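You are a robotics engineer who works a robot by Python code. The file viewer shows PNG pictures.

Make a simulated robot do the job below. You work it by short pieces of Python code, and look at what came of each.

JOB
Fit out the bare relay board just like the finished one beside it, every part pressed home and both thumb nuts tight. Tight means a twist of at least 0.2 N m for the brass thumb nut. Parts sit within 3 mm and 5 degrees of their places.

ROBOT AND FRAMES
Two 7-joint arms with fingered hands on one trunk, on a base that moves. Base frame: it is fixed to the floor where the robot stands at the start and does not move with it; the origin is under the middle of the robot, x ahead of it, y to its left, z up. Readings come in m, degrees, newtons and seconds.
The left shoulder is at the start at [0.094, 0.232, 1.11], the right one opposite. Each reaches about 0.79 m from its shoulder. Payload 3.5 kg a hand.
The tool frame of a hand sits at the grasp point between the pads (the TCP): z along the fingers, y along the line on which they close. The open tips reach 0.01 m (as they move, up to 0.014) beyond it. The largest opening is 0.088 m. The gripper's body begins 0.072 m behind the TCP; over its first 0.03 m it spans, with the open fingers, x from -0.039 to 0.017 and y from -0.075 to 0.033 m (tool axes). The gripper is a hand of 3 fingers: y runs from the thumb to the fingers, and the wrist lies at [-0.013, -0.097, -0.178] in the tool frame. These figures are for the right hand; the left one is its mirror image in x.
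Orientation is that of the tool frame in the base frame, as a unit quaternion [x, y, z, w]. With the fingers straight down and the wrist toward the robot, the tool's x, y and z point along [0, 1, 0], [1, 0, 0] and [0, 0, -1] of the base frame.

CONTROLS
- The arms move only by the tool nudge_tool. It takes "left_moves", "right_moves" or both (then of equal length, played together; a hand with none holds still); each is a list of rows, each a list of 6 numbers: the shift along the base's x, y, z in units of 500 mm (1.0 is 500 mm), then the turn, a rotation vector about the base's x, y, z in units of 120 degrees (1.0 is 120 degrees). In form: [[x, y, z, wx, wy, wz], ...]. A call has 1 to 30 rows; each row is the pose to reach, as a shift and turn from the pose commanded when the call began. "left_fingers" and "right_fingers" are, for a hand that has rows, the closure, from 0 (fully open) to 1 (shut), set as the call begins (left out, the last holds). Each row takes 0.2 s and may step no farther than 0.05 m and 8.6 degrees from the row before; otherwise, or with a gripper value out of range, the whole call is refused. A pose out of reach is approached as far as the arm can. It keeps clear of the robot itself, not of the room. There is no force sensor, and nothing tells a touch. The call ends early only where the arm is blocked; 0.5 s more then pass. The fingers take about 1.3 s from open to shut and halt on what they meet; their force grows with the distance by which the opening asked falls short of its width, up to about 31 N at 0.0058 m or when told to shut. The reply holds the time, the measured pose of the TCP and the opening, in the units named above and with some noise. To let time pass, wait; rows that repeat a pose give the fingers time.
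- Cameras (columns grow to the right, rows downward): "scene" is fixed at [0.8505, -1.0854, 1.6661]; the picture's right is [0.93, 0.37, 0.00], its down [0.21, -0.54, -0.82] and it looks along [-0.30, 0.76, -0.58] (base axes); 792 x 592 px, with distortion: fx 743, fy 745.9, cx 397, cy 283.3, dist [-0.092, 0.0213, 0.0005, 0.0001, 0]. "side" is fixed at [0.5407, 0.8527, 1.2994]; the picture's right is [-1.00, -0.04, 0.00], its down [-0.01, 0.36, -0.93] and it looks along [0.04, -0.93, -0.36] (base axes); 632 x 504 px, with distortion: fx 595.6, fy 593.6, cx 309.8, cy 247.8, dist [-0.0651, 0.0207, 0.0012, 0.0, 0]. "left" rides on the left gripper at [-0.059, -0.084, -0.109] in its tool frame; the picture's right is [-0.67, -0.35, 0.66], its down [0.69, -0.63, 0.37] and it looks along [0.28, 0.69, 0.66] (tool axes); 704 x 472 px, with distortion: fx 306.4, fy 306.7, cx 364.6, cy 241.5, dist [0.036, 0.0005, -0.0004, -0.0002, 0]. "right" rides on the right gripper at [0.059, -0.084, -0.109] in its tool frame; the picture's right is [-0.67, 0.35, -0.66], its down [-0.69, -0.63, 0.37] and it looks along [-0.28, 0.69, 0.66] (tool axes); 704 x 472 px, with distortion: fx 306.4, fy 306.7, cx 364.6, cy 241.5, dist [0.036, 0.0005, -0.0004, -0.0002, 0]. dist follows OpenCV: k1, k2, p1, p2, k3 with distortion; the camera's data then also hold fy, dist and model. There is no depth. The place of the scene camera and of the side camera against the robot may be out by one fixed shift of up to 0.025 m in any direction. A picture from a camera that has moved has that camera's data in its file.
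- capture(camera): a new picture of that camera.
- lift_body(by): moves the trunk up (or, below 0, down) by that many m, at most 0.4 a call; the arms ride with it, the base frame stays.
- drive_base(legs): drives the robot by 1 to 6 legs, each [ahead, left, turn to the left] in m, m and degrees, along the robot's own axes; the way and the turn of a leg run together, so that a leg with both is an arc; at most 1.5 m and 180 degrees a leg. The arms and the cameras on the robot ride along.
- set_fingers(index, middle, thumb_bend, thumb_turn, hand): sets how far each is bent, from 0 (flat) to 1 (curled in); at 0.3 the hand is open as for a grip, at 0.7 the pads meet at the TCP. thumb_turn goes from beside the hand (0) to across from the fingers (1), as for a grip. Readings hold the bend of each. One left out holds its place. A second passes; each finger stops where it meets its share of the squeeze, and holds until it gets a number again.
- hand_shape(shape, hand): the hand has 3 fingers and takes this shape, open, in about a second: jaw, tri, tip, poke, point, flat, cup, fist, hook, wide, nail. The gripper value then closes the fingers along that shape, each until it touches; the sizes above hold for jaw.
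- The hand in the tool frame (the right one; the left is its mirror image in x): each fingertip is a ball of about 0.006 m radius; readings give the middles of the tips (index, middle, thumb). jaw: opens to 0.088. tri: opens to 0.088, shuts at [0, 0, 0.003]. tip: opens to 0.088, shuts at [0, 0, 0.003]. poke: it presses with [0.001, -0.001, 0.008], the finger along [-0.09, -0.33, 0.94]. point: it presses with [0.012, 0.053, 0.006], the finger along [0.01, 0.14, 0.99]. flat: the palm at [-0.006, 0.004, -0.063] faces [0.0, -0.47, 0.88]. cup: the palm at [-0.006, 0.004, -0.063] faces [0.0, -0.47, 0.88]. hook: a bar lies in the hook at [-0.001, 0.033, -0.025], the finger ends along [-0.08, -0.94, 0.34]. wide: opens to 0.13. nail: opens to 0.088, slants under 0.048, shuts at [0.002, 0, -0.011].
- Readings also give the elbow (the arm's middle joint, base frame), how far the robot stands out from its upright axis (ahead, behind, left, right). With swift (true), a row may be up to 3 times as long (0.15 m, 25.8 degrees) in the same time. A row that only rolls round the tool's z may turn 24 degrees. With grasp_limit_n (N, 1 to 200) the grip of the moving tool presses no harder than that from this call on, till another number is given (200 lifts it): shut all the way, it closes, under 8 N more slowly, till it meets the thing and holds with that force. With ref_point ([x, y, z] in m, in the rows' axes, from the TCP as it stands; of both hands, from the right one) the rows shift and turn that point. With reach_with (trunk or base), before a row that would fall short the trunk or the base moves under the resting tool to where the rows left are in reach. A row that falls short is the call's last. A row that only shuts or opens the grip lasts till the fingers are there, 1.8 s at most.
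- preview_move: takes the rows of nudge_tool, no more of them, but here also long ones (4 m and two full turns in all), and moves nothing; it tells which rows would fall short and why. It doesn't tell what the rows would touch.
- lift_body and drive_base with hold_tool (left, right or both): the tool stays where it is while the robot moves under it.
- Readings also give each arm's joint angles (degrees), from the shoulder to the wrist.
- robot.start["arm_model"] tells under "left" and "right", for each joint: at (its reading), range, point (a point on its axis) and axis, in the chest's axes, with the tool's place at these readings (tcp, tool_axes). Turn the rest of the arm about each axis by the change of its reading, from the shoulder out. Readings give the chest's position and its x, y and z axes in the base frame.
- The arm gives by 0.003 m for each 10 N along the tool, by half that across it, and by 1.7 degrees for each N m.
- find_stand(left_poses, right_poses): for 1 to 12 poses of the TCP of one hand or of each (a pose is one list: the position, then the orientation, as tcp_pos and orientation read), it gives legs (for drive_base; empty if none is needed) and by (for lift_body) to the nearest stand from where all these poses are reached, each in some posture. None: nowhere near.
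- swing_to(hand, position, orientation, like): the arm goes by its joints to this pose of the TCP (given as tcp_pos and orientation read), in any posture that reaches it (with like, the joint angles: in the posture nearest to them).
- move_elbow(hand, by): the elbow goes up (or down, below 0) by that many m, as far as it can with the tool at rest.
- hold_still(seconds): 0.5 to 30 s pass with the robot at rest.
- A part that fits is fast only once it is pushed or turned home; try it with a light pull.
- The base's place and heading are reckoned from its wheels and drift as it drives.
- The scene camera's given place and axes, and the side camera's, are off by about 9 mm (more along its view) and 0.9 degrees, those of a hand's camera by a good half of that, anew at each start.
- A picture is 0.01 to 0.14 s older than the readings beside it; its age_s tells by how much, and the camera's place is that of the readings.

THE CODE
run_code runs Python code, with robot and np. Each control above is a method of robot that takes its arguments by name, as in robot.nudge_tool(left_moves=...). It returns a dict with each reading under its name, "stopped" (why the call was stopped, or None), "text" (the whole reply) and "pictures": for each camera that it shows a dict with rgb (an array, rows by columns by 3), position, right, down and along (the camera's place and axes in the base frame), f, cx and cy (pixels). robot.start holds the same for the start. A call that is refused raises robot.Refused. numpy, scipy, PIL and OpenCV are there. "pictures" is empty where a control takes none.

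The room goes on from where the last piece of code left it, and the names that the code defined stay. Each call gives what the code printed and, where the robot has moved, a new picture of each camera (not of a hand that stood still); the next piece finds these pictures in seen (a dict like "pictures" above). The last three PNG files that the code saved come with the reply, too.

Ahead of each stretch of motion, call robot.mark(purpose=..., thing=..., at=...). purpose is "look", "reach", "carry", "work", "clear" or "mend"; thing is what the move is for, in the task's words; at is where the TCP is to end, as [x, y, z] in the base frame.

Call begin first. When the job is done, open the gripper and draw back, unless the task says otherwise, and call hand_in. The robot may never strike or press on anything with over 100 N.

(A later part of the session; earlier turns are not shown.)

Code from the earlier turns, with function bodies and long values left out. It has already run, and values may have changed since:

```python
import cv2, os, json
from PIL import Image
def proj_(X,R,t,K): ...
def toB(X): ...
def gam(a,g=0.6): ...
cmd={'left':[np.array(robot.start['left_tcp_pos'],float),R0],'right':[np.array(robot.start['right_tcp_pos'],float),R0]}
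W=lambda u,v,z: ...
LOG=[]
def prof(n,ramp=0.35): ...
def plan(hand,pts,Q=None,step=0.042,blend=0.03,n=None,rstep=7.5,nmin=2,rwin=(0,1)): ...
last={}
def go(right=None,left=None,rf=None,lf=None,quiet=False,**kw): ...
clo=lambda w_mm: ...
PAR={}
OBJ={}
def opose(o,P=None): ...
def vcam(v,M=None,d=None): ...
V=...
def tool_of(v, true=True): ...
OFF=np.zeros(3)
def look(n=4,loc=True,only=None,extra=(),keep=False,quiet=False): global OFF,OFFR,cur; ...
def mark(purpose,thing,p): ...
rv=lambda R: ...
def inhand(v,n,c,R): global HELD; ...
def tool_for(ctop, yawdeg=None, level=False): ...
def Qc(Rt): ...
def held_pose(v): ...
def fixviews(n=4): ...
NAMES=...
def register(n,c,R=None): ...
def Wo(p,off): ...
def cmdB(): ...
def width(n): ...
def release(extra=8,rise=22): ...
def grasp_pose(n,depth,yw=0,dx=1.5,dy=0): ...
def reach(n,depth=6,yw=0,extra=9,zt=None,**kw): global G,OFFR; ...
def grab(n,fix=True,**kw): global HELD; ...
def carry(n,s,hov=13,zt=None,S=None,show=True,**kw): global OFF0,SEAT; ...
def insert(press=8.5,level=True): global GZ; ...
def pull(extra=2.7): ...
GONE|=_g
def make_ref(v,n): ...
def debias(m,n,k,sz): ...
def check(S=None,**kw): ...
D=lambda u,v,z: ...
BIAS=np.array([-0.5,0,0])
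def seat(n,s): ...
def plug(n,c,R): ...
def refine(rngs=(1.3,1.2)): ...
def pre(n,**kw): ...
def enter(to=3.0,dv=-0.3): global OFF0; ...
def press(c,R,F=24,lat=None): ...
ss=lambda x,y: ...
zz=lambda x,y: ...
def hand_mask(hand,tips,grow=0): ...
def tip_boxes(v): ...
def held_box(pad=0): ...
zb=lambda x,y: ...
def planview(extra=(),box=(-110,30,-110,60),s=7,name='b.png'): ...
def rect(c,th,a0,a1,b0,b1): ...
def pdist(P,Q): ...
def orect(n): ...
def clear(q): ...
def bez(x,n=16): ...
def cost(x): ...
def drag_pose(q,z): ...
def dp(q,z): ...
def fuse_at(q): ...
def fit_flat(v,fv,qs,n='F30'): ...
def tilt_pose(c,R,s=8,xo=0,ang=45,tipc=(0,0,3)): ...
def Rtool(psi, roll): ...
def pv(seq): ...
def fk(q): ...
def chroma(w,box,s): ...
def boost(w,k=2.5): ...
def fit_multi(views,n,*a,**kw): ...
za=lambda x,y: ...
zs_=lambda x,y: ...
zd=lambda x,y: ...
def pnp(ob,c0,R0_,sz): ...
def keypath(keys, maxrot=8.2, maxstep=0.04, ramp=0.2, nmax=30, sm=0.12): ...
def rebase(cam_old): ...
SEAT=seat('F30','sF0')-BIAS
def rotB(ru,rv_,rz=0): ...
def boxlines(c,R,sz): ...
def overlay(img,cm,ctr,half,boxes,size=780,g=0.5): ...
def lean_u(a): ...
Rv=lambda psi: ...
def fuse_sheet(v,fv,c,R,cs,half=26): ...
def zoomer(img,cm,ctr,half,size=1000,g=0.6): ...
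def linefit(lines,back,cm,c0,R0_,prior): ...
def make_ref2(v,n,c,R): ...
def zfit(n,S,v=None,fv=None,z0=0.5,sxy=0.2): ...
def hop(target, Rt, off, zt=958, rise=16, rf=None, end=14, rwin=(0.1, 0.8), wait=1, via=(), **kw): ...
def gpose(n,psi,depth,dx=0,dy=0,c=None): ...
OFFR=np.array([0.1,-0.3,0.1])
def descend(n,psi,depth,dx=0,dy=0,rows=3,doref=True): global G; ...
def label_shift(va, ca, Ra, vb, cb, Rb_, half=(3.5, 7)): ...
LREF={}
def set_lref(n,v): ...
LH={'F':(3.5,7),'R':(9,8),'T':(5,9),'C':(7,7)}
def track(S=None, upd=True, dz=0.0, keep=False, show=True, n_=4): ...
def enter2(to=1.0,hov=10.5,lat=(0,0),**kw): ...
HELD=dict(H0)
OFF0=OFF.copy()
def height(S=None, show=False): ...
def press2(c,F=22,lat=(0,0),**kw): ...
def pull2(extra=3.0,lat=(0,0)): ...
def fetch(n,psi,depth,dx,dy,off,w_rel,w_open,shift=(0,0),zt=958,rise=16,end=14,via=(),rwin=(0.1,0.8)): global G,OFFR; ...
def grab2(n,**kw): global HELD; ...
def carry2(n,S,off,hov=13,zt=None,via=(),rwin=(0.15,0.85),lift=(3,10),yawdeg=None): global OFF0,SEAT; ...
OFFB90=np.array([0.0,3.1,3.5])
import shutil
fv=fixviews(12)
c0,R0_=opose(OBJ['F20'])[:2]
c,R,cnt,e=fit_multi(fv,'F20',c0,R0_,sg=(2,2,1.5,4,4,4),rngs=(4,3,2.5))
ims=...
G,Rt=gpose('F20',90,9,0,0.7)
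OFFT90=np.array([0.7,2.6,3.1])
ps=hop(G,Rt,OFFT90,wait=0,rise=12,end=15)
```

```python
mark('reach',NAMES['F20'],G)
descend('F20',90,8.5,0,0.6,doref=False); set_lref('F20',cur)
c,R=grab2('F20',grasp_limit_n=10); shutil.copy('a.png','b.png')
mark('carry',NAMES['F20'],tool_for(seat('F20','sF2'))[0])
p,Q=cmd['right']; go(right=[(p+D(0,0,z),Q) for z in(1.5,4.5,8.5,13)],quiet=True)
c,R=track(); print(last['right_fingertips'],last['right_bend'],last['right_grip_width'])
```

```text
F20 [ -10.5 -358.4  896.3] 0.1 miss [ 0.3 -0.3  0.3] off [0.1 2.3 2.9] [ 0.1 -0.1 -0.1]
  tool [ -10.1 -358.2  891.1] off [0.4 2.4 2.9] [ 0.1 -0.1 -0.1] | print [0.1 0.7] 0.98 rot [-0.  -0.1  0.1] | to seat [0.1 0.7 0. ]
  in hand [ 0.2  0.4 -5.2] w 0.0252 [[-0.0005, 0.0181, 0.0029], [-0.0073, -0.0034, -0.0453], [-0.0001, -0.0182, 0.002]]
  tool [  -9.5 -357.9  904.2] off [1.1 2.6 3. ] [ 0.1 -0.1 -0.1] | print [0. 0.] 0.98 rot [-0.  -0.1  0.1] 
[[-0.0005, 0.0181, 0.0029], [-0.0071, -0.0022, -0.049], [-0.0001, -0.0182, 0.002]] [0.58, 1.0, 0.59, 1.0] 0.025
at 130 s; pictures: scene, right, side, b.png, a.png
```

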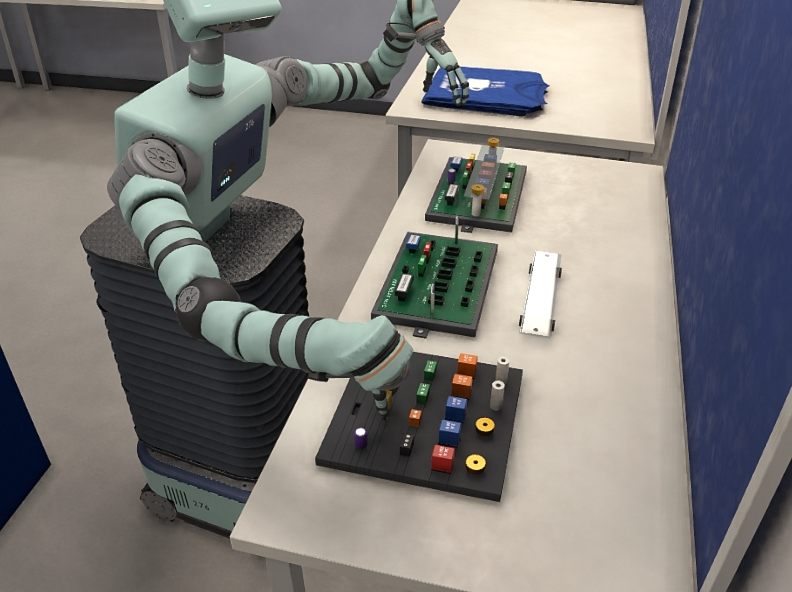

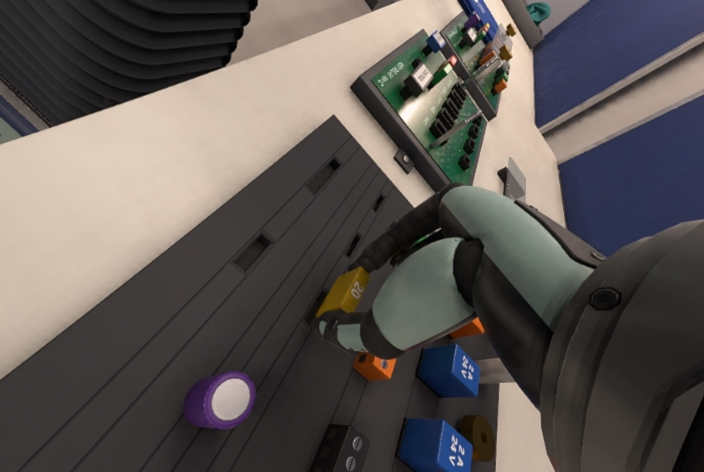

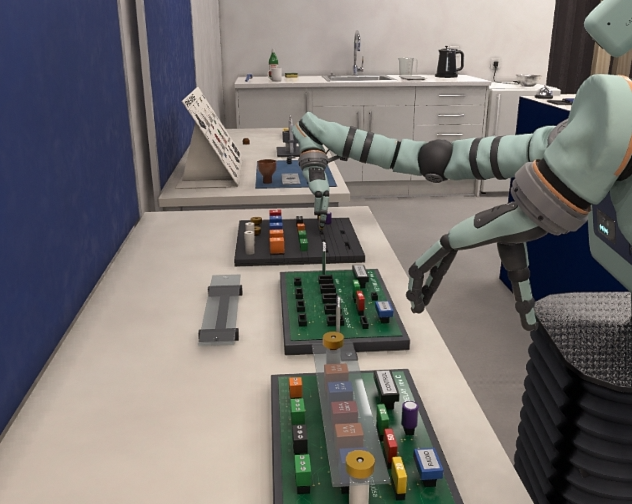

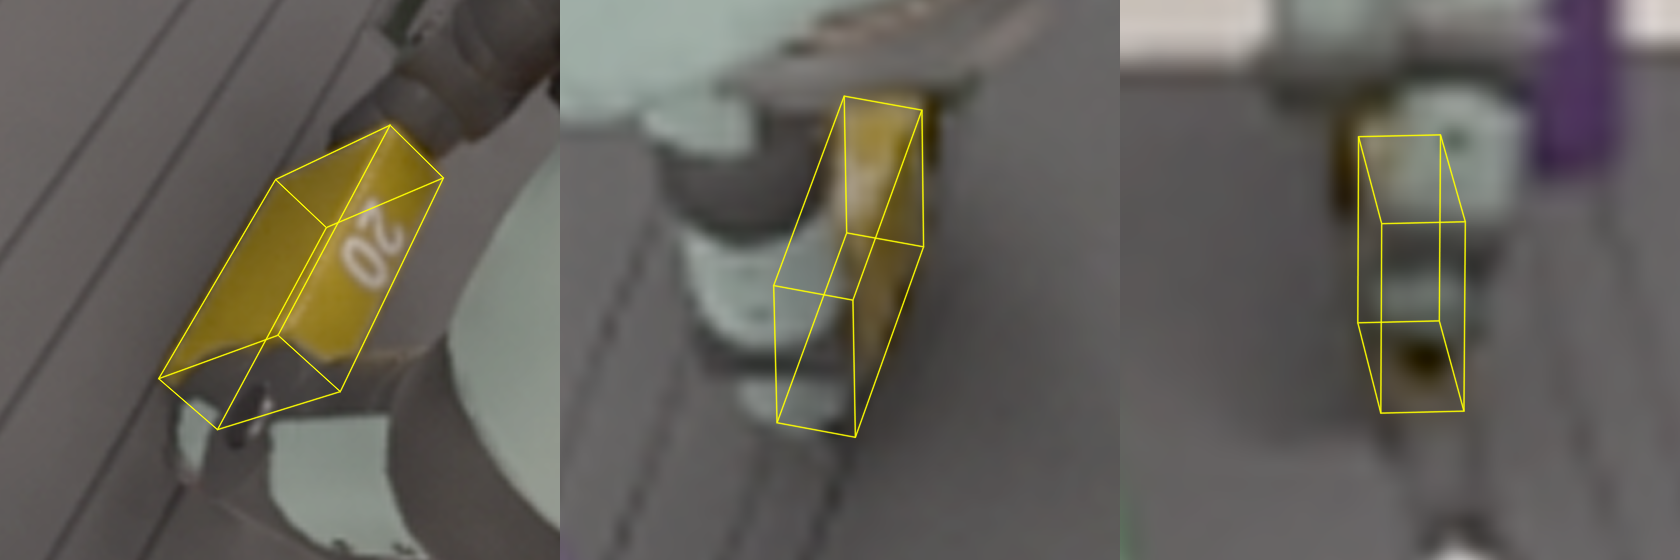

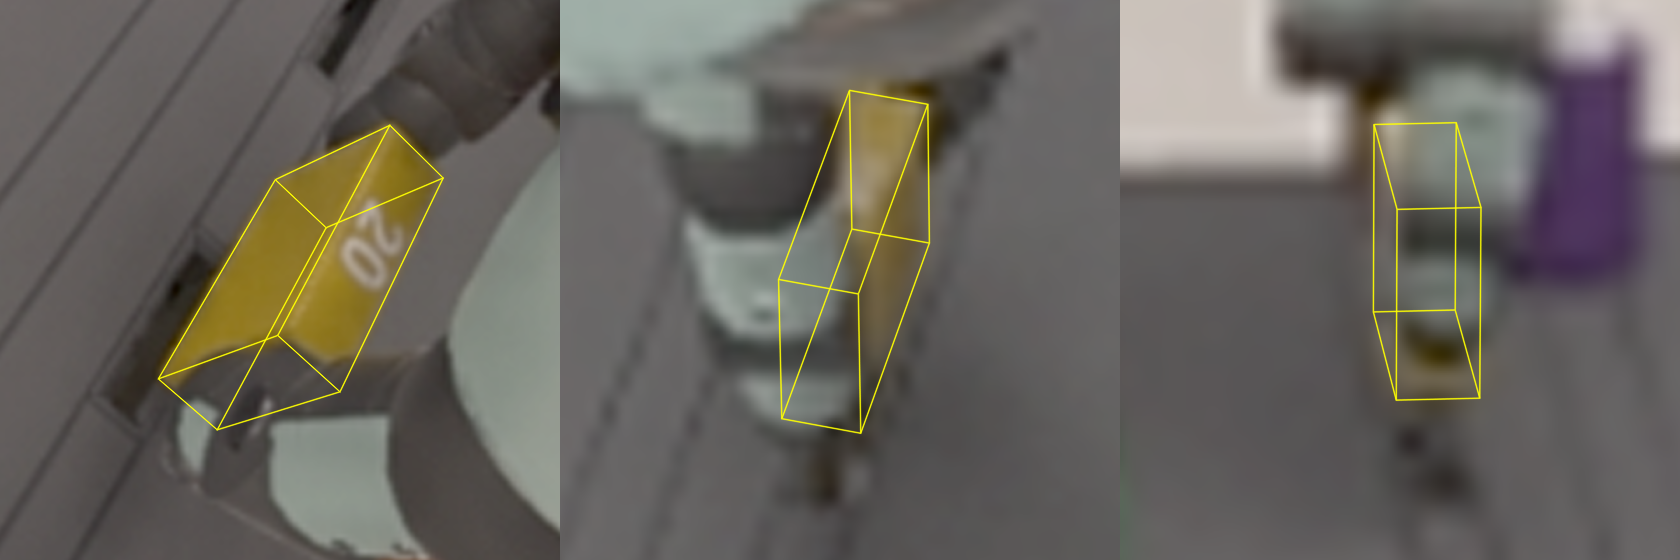

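```python
OFFB90=np.array([0.2,2.5,3.4])
c,R=carry2('F20',seat('F20','sF2')-BIAS,OFFB90,lift=(4,)); shutil.copy('a.png','b.png')
if np.abs((c-SEAT)[:2]).max()<1.8 and last['right_grip_width']>0.02: c,R=enter2(to=1.5,lat=(0.4,-0.2)); c,R=height()
```

```text
tool [-37.1  83.4 918. ] off [0.2 2.  3.2] [ 0.1 -0.1 -0.2] | print [0.2 0. ] 0.97 rot [ 0.  -0.1  0.1] | to seat [ 0.2 -0.5 12.8]
  tool [-37.2  83.8 909.2] off [-0.1  2.2  5.7] [ 0.2 -0.2 -0.2] | print [0.3 0.7] 0.96 rot [ 0.1 -0.2  0.1] | to seat [0.4 0.7 4.4]
  push ~8 N
  tool [-37.2  83.8 909.2] off [-0.1  2.2  5.7] [ 0.2 -0.2 -0.2] | print [0. 0.] 0.97 rot [ 0.1 -0.2  0.1] 
   along sight -> to seat [-0.   0.   5.2] push 8 N in hand [ 0.1  0.5 -6.4]
at 136 s; pictures: scene, right, side, b.png, a.png
```

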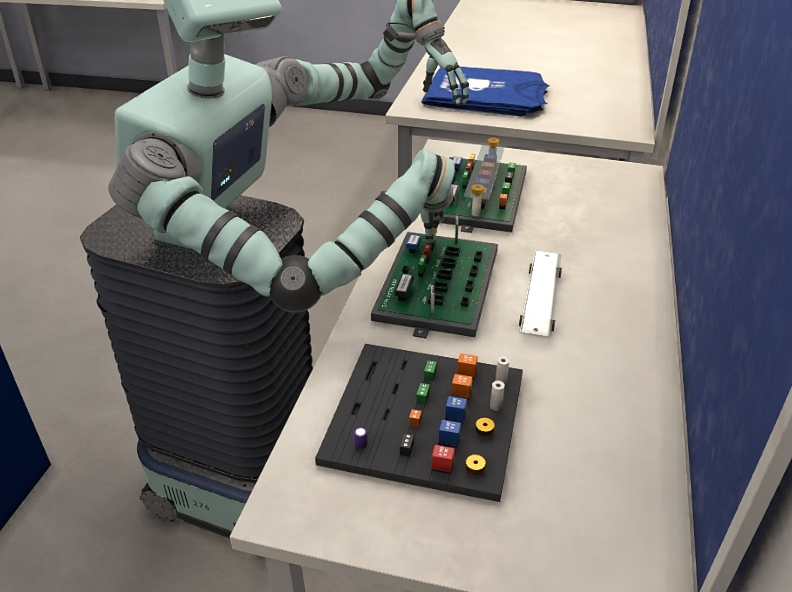

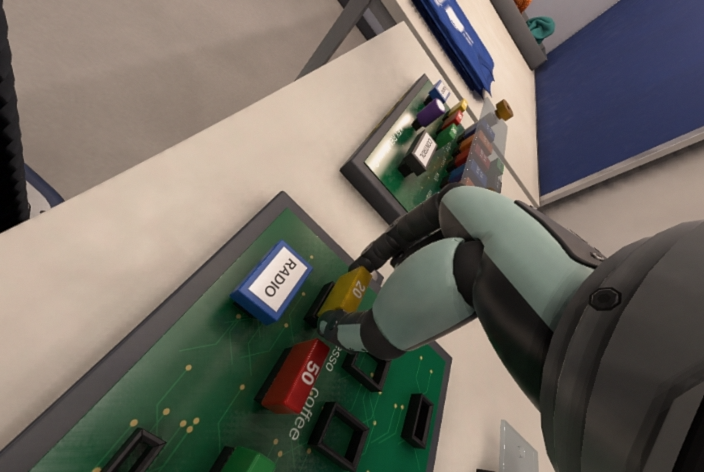

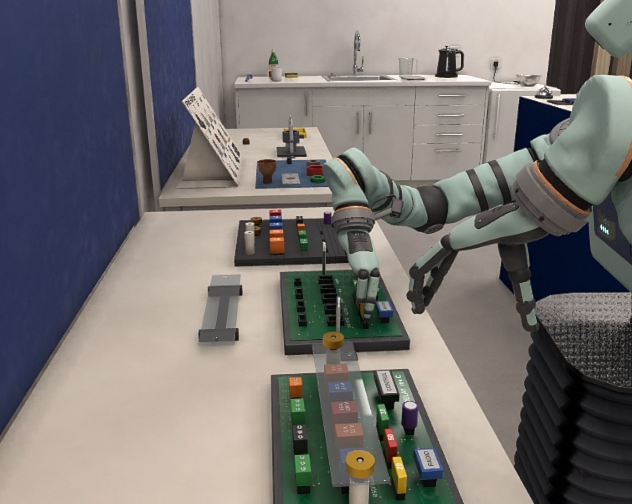

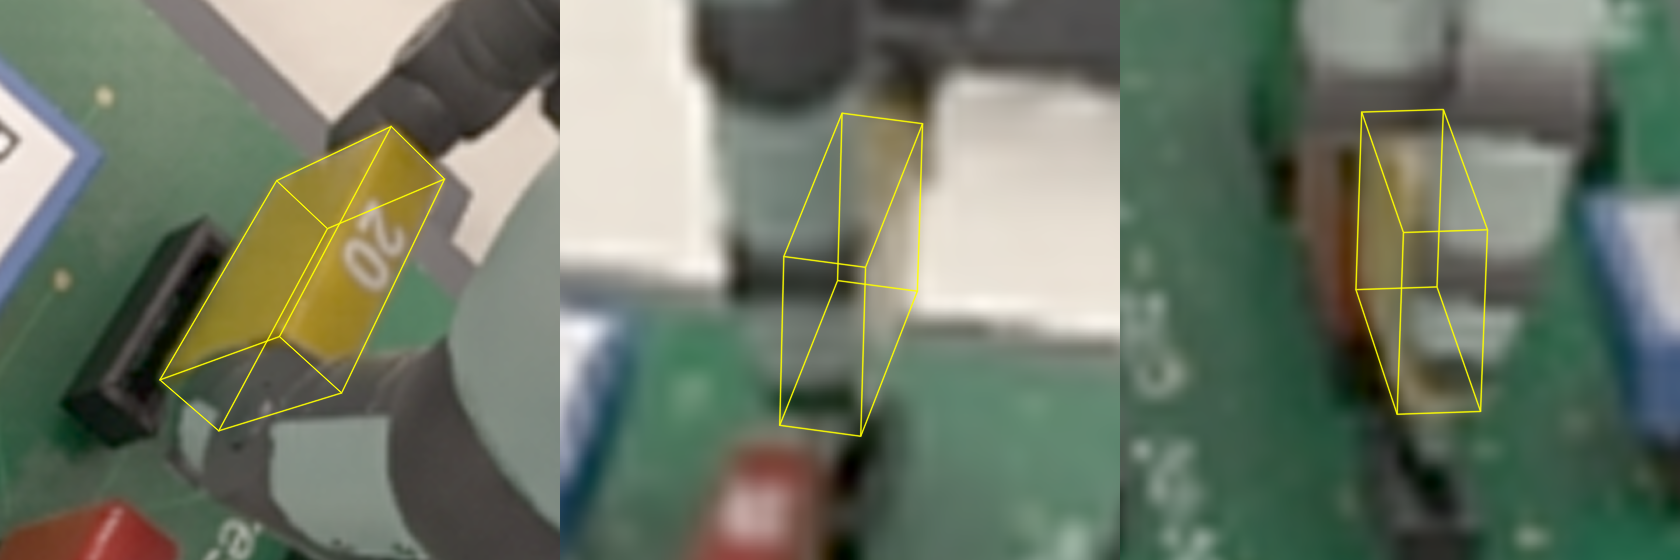

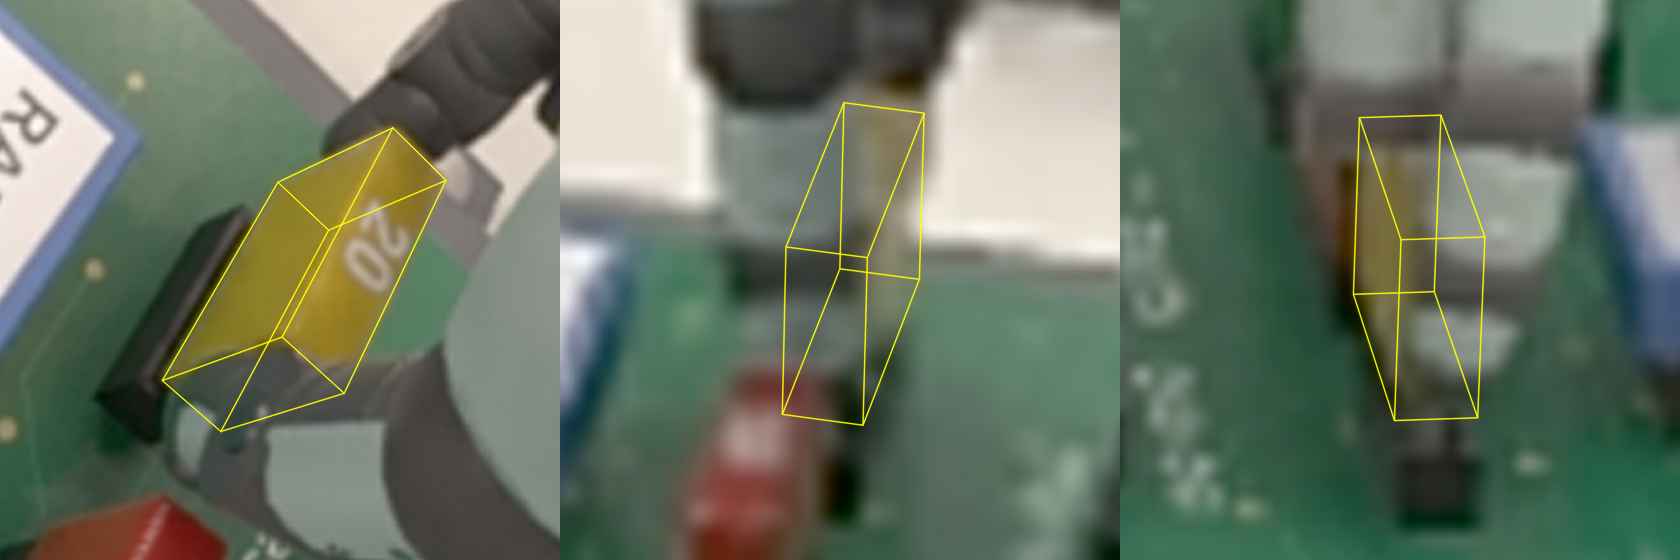

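```python
c,R=press2(c,22,lat=(0.4,-0.2),grasp_limit_n=22)
if abs(c[2]-SEAT[2])<1.2: c,R=pull2(lat=(-0.6,0.3))
else: track(SEAT,upd=False)
```

```text
tool [-36.8  83.9 902.1] off [-0.   2.4  8.9] [ 0.3 -0.2 -0.2] | print [0.3 0. ] 0.96 rot [ 0.2 -0.2  0.1] 
   along sight -> to seat [ 0.5 -0.3 -0.7] push 19 N in hand [ 0.   0.1 -7.6]
  tool [-36.7  84.  903.8] off [0.6 2.2 1.9] [ 0.2 -0.1 -0.2] | print [-0.3  0.1] 0.96 rot [ 0.1 -0.1  0. ] 
   along sight -> to seat [ 0.2 -0.1 -0.8] push -4 N in hand [ 0.4  0.1 -5.7]
at 138 s; pictures: scene, right, side, a.png
```

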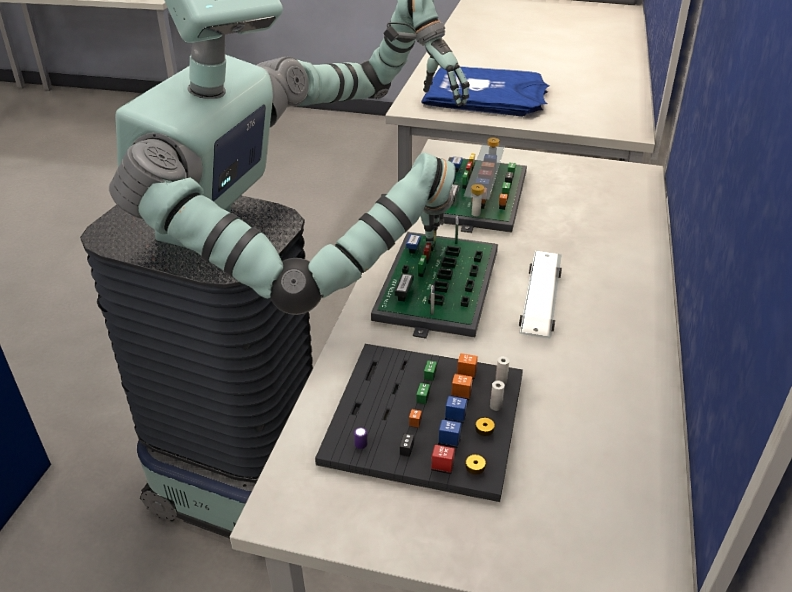

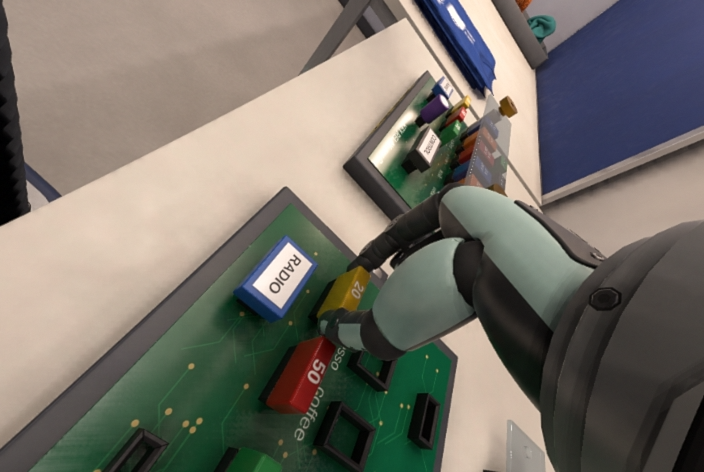

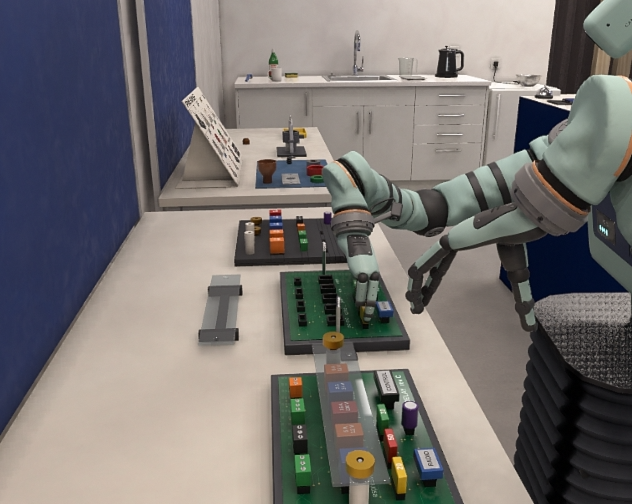

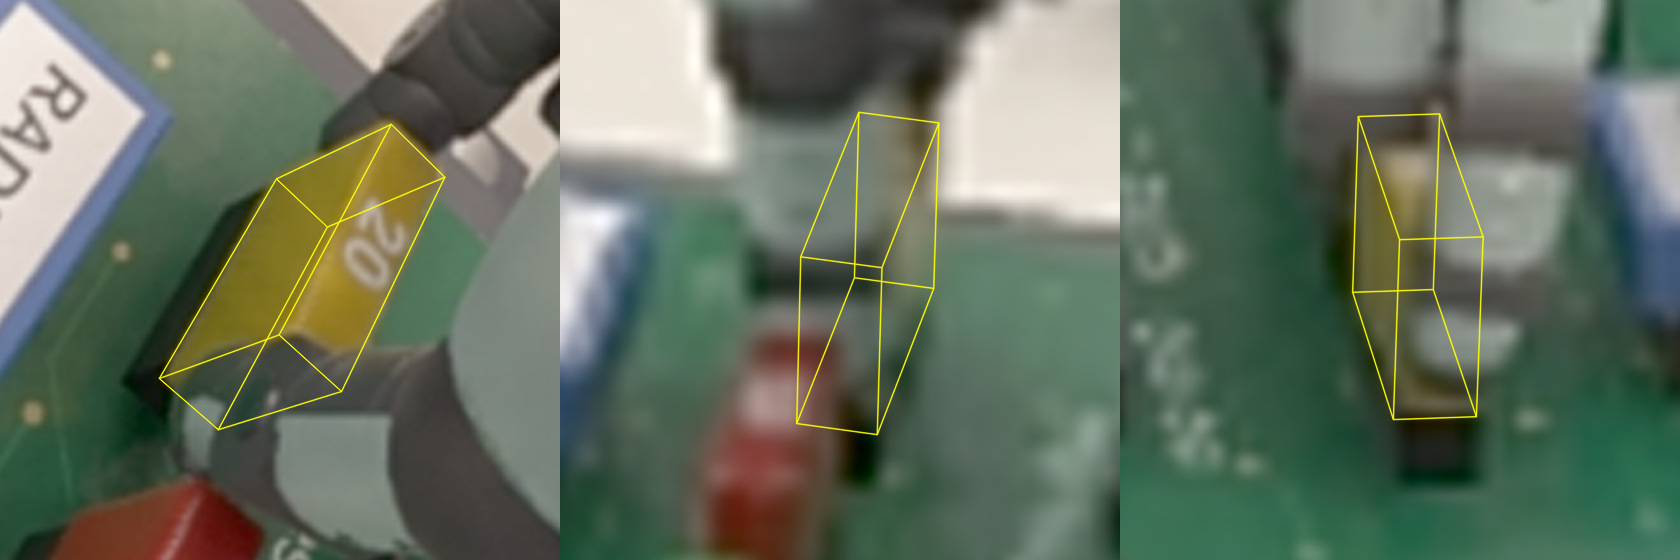

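```python
register('F20',SEAT+[0,0,-0.4])
print(OBJ['CAP'],opose(OBJ['CAP']),[k for k in OBJ if k.endswith('l')])
G,Rt=gpose('CAP',75,7,2,-0.3); print(pv([(G,Rt),(np.array([-68,-6,911.]),Rt)]))
v=fetch('CAP',75,7,2,-0.3,np.array([0.7,2.3,3.1]),32,44,shift=(0,0.6),end=27)
r=robot.hand_shape(shape='jaw',hand='right'); last.update(r); print(last['right_fingertips'],last['right_joint angles'])
```

```text
{'kind': 'cyl', 'u': 'CAP.u', 'v': 'CAP.v', 'zt': 'CAP.z', 'a': 'CAP.a', 'b': 'CAP.a', 'h': 'CAP.h', 'yaw': 'zero', 'grp': 'part'} (array([ -30.3363, -423.6445,  901.3144]), array([[1., 0., 0.],
       [0., 1., 0.],
       [0., 0., 1.]]), array([17.7676, 17.7676, 24.9308])) ['CTLl', 'RADl']
every row is in reach
look (570, 0.23) tool [ -32.4 -423.   923.4] vis-nom [-0.2 -0.6  0.4] off [0.7 2.7 2.2] [-0.03 -0.22  0.1 ] tcp-reading [-1.6  0.  -0.1]
[[0.0048, 0.0481, 0.0029], [-0.0095, 0.0433, 0.0031], [0.0008, -0.049, 0.0022]] [63.0, 61.6, -12.6, 47.0, 142.3, -134.8, -35.3]
at 145 s; pictures: scene, right, side
```

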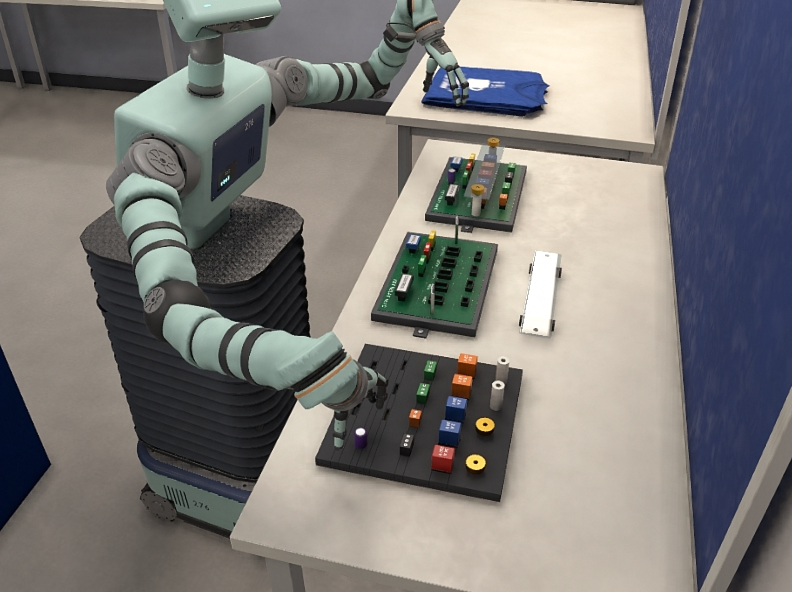

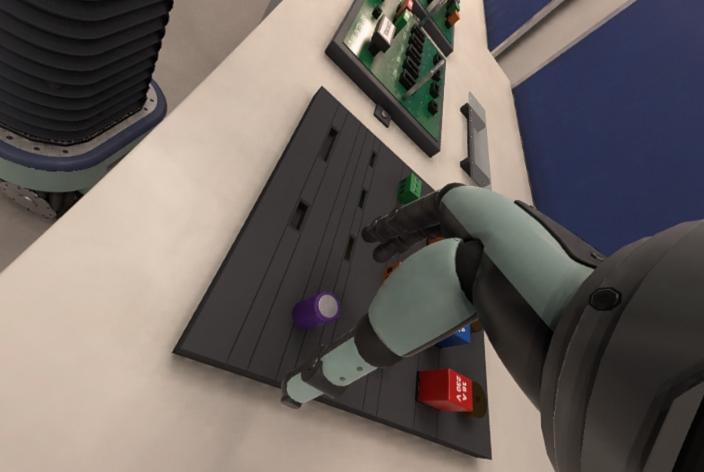

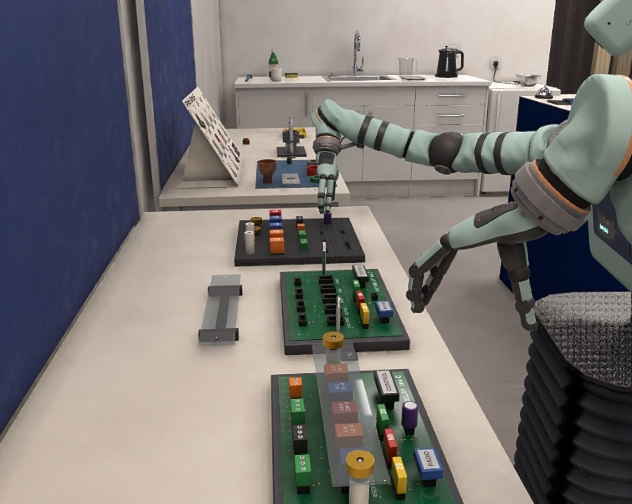

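```python
def descend(n,psi,depth,dx=0,dy=0,rows=3,**kw):
    global G
    refine((1.3,)); cur['t'],cur['Rt']=tool_of(cur)
    off=cur['t']-cmdB()+[0,0,0.5]; G,Rt=gpose(n,psi,depth,dx,dy); g=G-off; p=cmdB(); Q=Qc(Rt)
    fr=prof(rows,0.25); go(right=[(W(*np.r_[p[:2]+(g-p)[:2]*min(1,0.4+f*1.2),p[2]+(g-p)[2]*f]),Q) for f in fr],quiet=True,**kw)
    v=look(quiet=True,keep=True); refine((1.3,)); v['t'],v['Rt']=tool_of(v); G,Rt=gpose(n,psi,depth,dx,dy); set_lref(n,v)
    print('  ',n,np.round(opose(OBJ[n])[0],1),np.round(opose(OBJ[n])[2],1),round(PAR[OBJ[n]['yaw']],1),'miss',np.round(v['t']-G,1),'off',np.round(OFF,1),np.round(OFFR,1))
def cyl_overlay(w,c,R,d,h,half=30,size=560,g=0.6,extra=()):
    cm=vcam(w); ctr=c-R[:,2]*h*0.5; q=proj_(ctr,*cm)[0]; hp=int(half*cm[2][0]/((ctr-cm[1])@cm[0][2])); x0,y0=int(q[0]-hp),int(q[1]-hp); s=size/(2*hp)
    M=np.array([[s,0,-x0*s+(s-1)/2],[0,s,-y0*s+(s-1)/2]]); im=cv2.warpAffine(gam(w['rgb'],g),M,(size,size),flags=cv2.INTER_CUBIC)
    a=np.linspace(0,2*np.pi,48,endpoint=False)
    for (cc,RR,dd,hh,col) in [(c,R,d,h,(255,255,0))]+list(extra):
      for z in((0,-hh) if hh else (0,)):
        uv=(proj_(cc+np.c_[dd/2*np.cos(a),dd/2*np.sin(a),np.full(48,z)]@RR.T,*cm)-[x0,y0])*s+(s-1)/2
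        for p in uv: cv2.circle(im,tuple((p*16).astype(int)),16,col,-1,cv2.LINE_AA,4)
    return im
look(keep=True,quiet=True)
descend('CAP',75,7,2,-0.3,rows=5,rf=clo(30))
c0,R0_,sz=opose(OBJ['CAP']); Image.fromarray(np.hstack([cyl_overlay(w,c0,R0_,sz[0],sz[2]) for w in [cur,V[-2]]+fixviews()[:1]])).save('a.png'); print(last['right_fingertips'])
```

```text
CAP [ -30.6 -423.3  901.1] [17.8 17.8 24.9] 0.0 miss [-0.5 -0.9 -0.4] off [0.4 2.  2.3] [ 0.3 -0.  -0. ]
[[0.0053, 0.0191, 0.0029], [-0.0087, 0.0204, 0.0025], [-0.0002, -0.0207, 0.0027]]
at 150 s; pictures: scene, right, side, a.png
```

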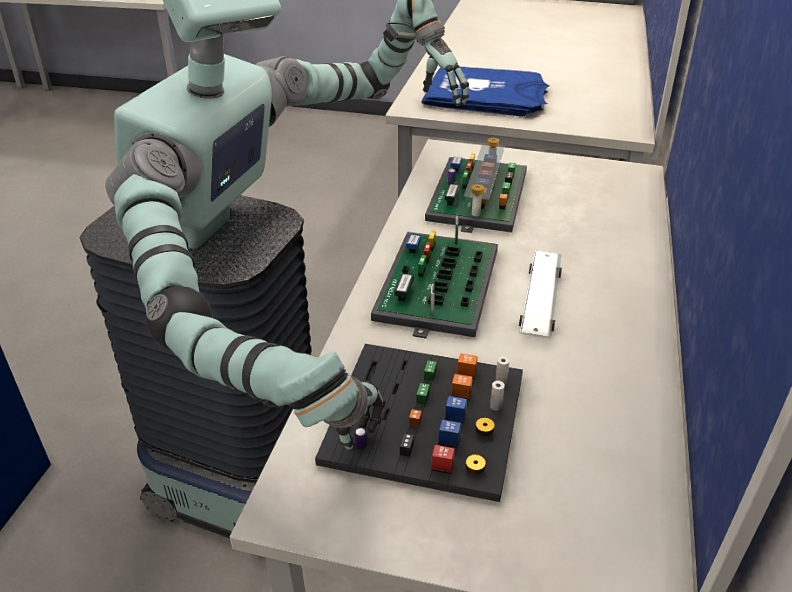

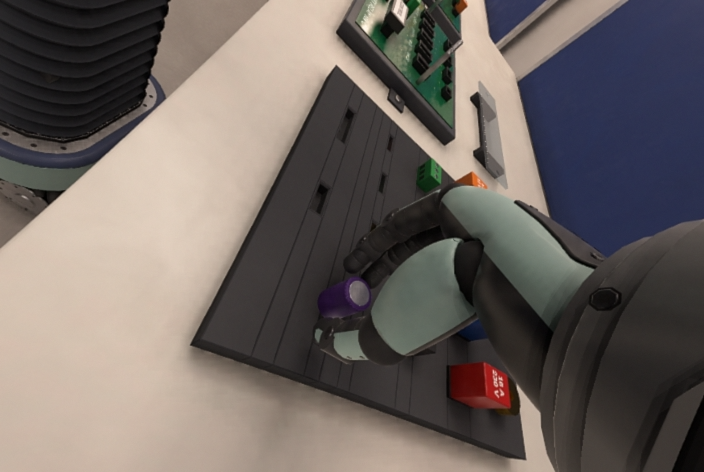

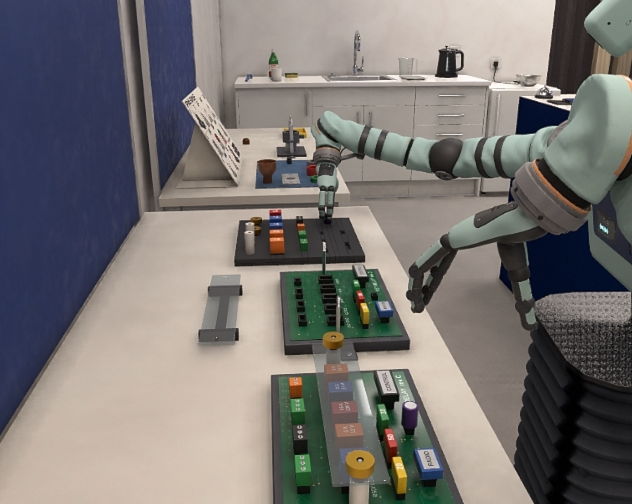

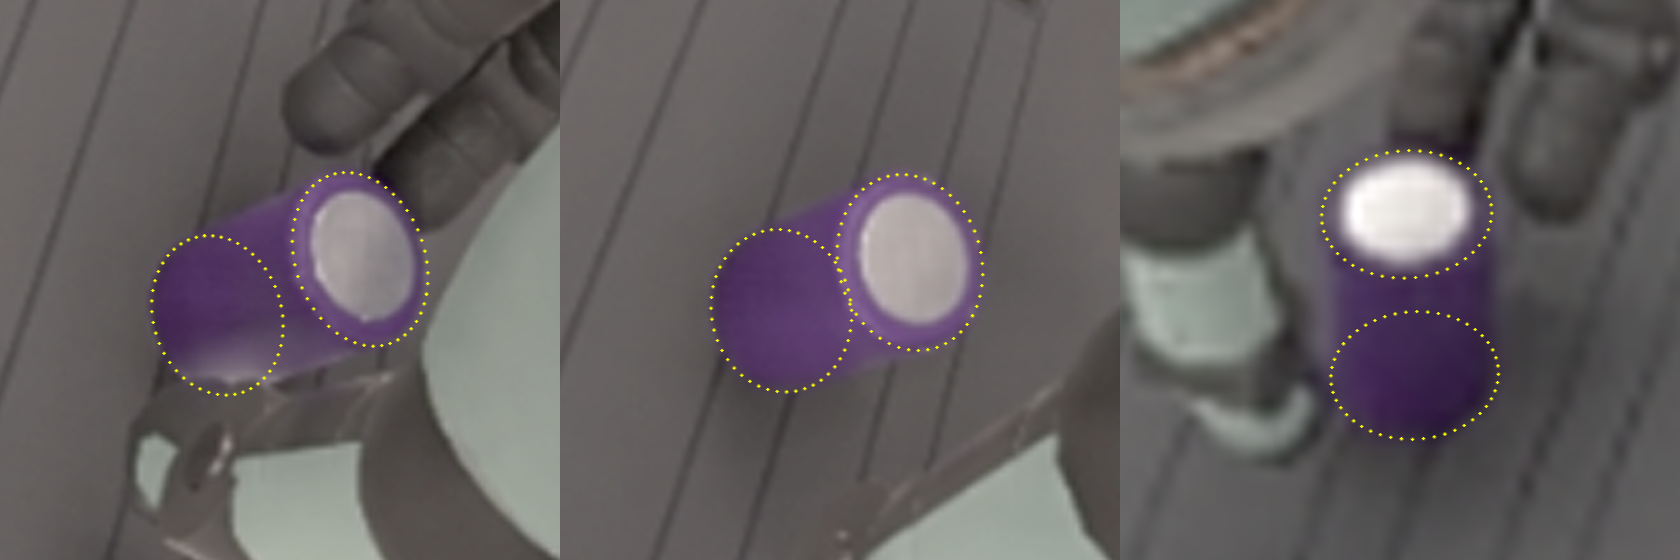

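```python
LH['C']=(7.5,7.5)
def track(S=None,upd=True,dz=0.0,keep=False,show=True,n_=4,c0=None):
    n=HELD['n']; v=look(n=n_,extra=[held_box()],quiet=True,keep=keep)
    if c0 is not None: inhand(v,n,*c0)
    HELD['c']=HELD['c']+[0,0,-dz]; c,R=held_pose(v)
    s,q=label_shift(*LREF[n],v,c,R,half=LH[n[0]]); c=c+R@[s[0],s[1],0]; HELD['q']=q
    if upd: inhand(v,n,c,R); HELD['q']=q
    print('  tool',np.round(v['t'],1),'off',np.round(OFF,1),np.round(OFFR,1),'| print',np.round(s,1),round(q,2),'rot',np.round(rv(R),1),'' if S is None else '| to seat %s'%np.round(c-S,1))
    if show:
        o=OBJ[n]; sz=opose(o)[2]; bx=[(c,R,sz,(255,255,0))]
        ims=[cyl_overlay(w,c,R,sz[0],sz[2],half=max(30,sz[2]*0.85)) if o['kind']=='cyl' else overlay(w['rgb'],vcam(w),c-[0,0,14],30,bx,size=560,g=0.6)[1] for w in [v]+fixviews()]
        Image.fromarray(np.hstack(ims)).save('a.png')
    return c,R
def grab2(n,**kw):
    c0,R0_=opose(OBJ[n])[:2]; inhand(cur,n,c0,R0_); e=G-cur['t']; p,Q=cmd['right']
    e=e*[1,1,0] if np.abs(e[:2]).max()>0.45 else e*0
    go(right=[(p+D(*e),Q)]*(2 if e.any() else 1),rf=1.0,quiet=True,**kw); GONE.add(n); GONE.add(n+'l')
    c,R=track(c0,c0=(c0,R0_)); print('  in hand',np.round(HELD['c'],1),'w',last['right_grip_width'],last['right_fingertips']); return c,R
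c,R=grab2('CAP',grasp_limit_n=14); shutil.copy('a.png','b.png')
```

```text
tool [ -33.1 -422.8  897.5] off [-0.4  2.4  2.9] [ 0.2 -0.  -0. ] | print [ 0.2 -0.1] 0.91 rot [0. 0. 0.] | to seat [ 0.2 -0.1  0. ]
  in hand [-2.8  0.2 -3.5] w 0.0117 [[0.0056, 0.0113, 0.0032], [-0.0093, 0.0119, 0.0029], [-0.0005, -0.0136, 0.0026]]
at 151 s; pictures: scene, right, side, a.png, b.png
```

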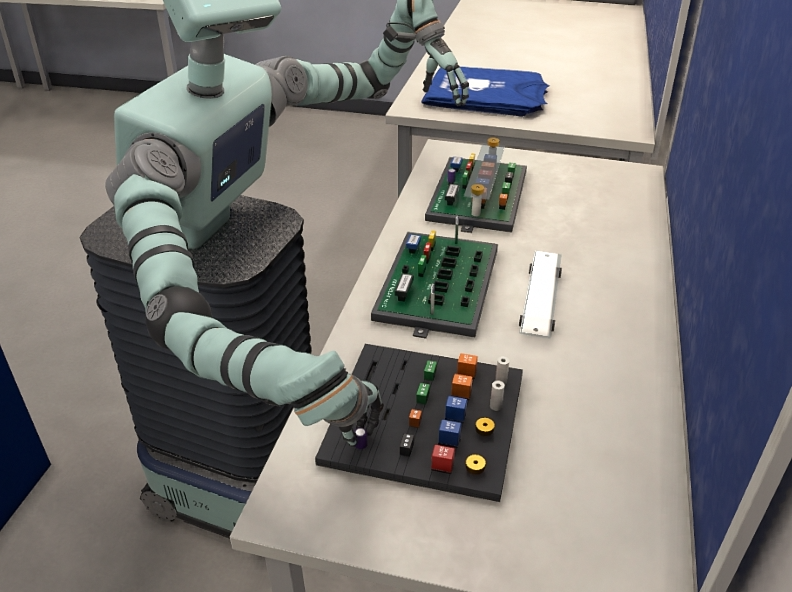

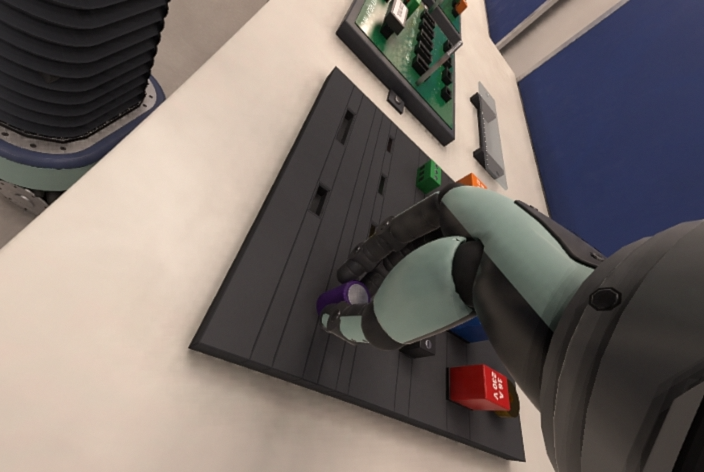

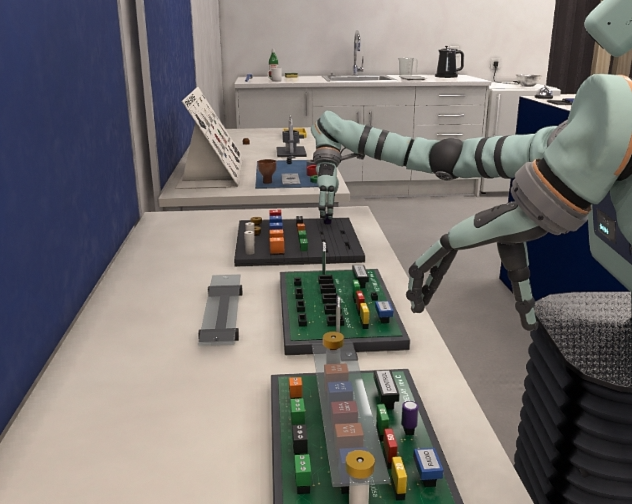

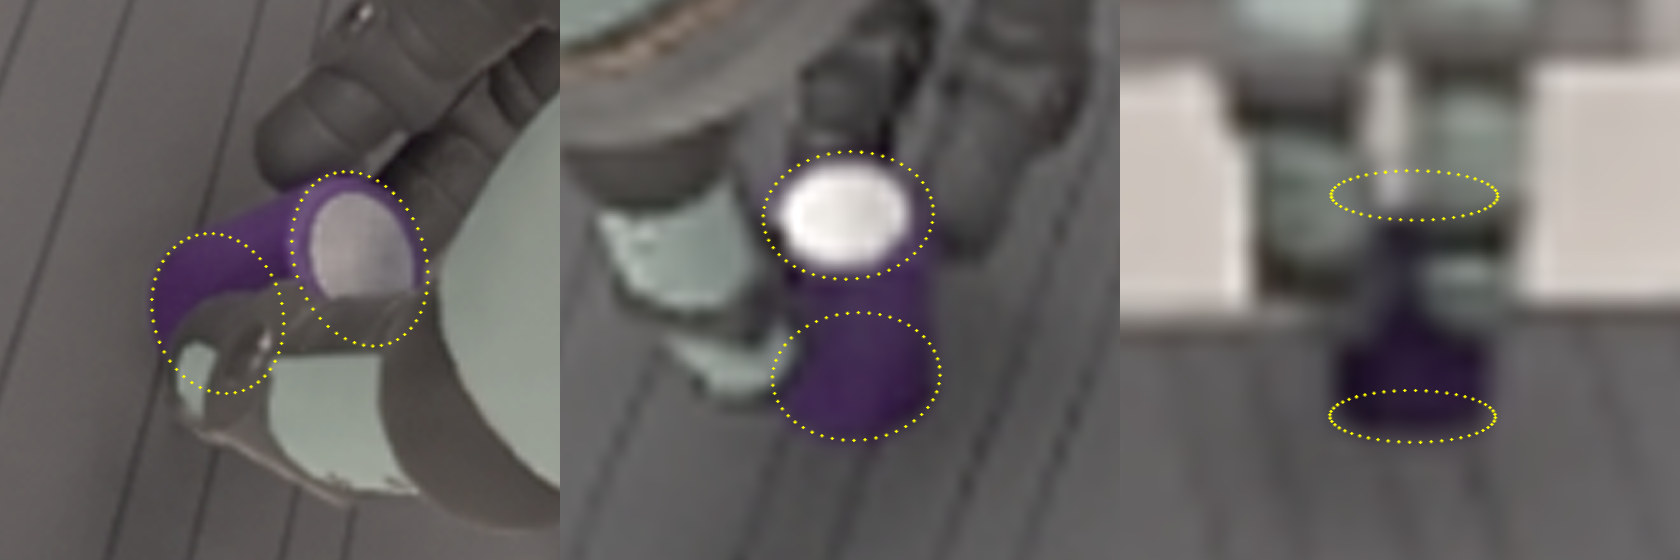

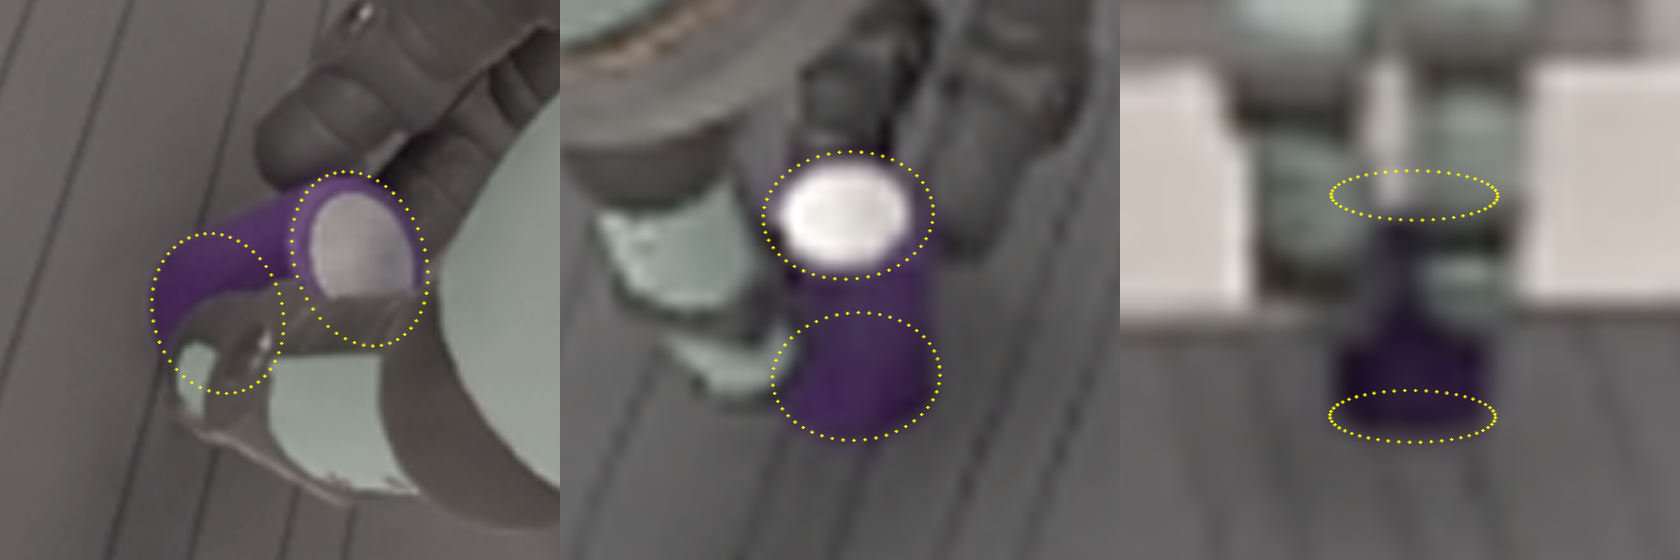

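```python
LREF['CAP']=(cur,c.copy(),R.copy())
S=seat('CAP','sCAP')-BIAS; print(S)
mark('carry',NAMES['CAP'],tool_for(S)[0])
p,Q=cmd['right']; go(right=[(p+D(0.4,0,z),Q) for z in(1.5,4.5,8.5,13)],quiet=True)
c,R=track(); print(last['right_fingertips'],last['right_bend'],last['right_grip_width'])
```

```text
[-68.1055  -5.7088 915.3841]
  tool [ -32.  -422.6  910.4] off [0.4 2.6 2.8] [ 0.3 -0.1  0. ] | print [1.1 1.1] 0.88 rot [ 0. -0.  0.] 
[[0.006, 0.0092, 0.0023], [-0.0088, 0.0118, 0.0051], [0.0007, -0.0112, 0.0017]] [0.67, 0.64, 0.65, 1.0] 0.01
at 153 s; pictures: scene, right, side, a.png
```

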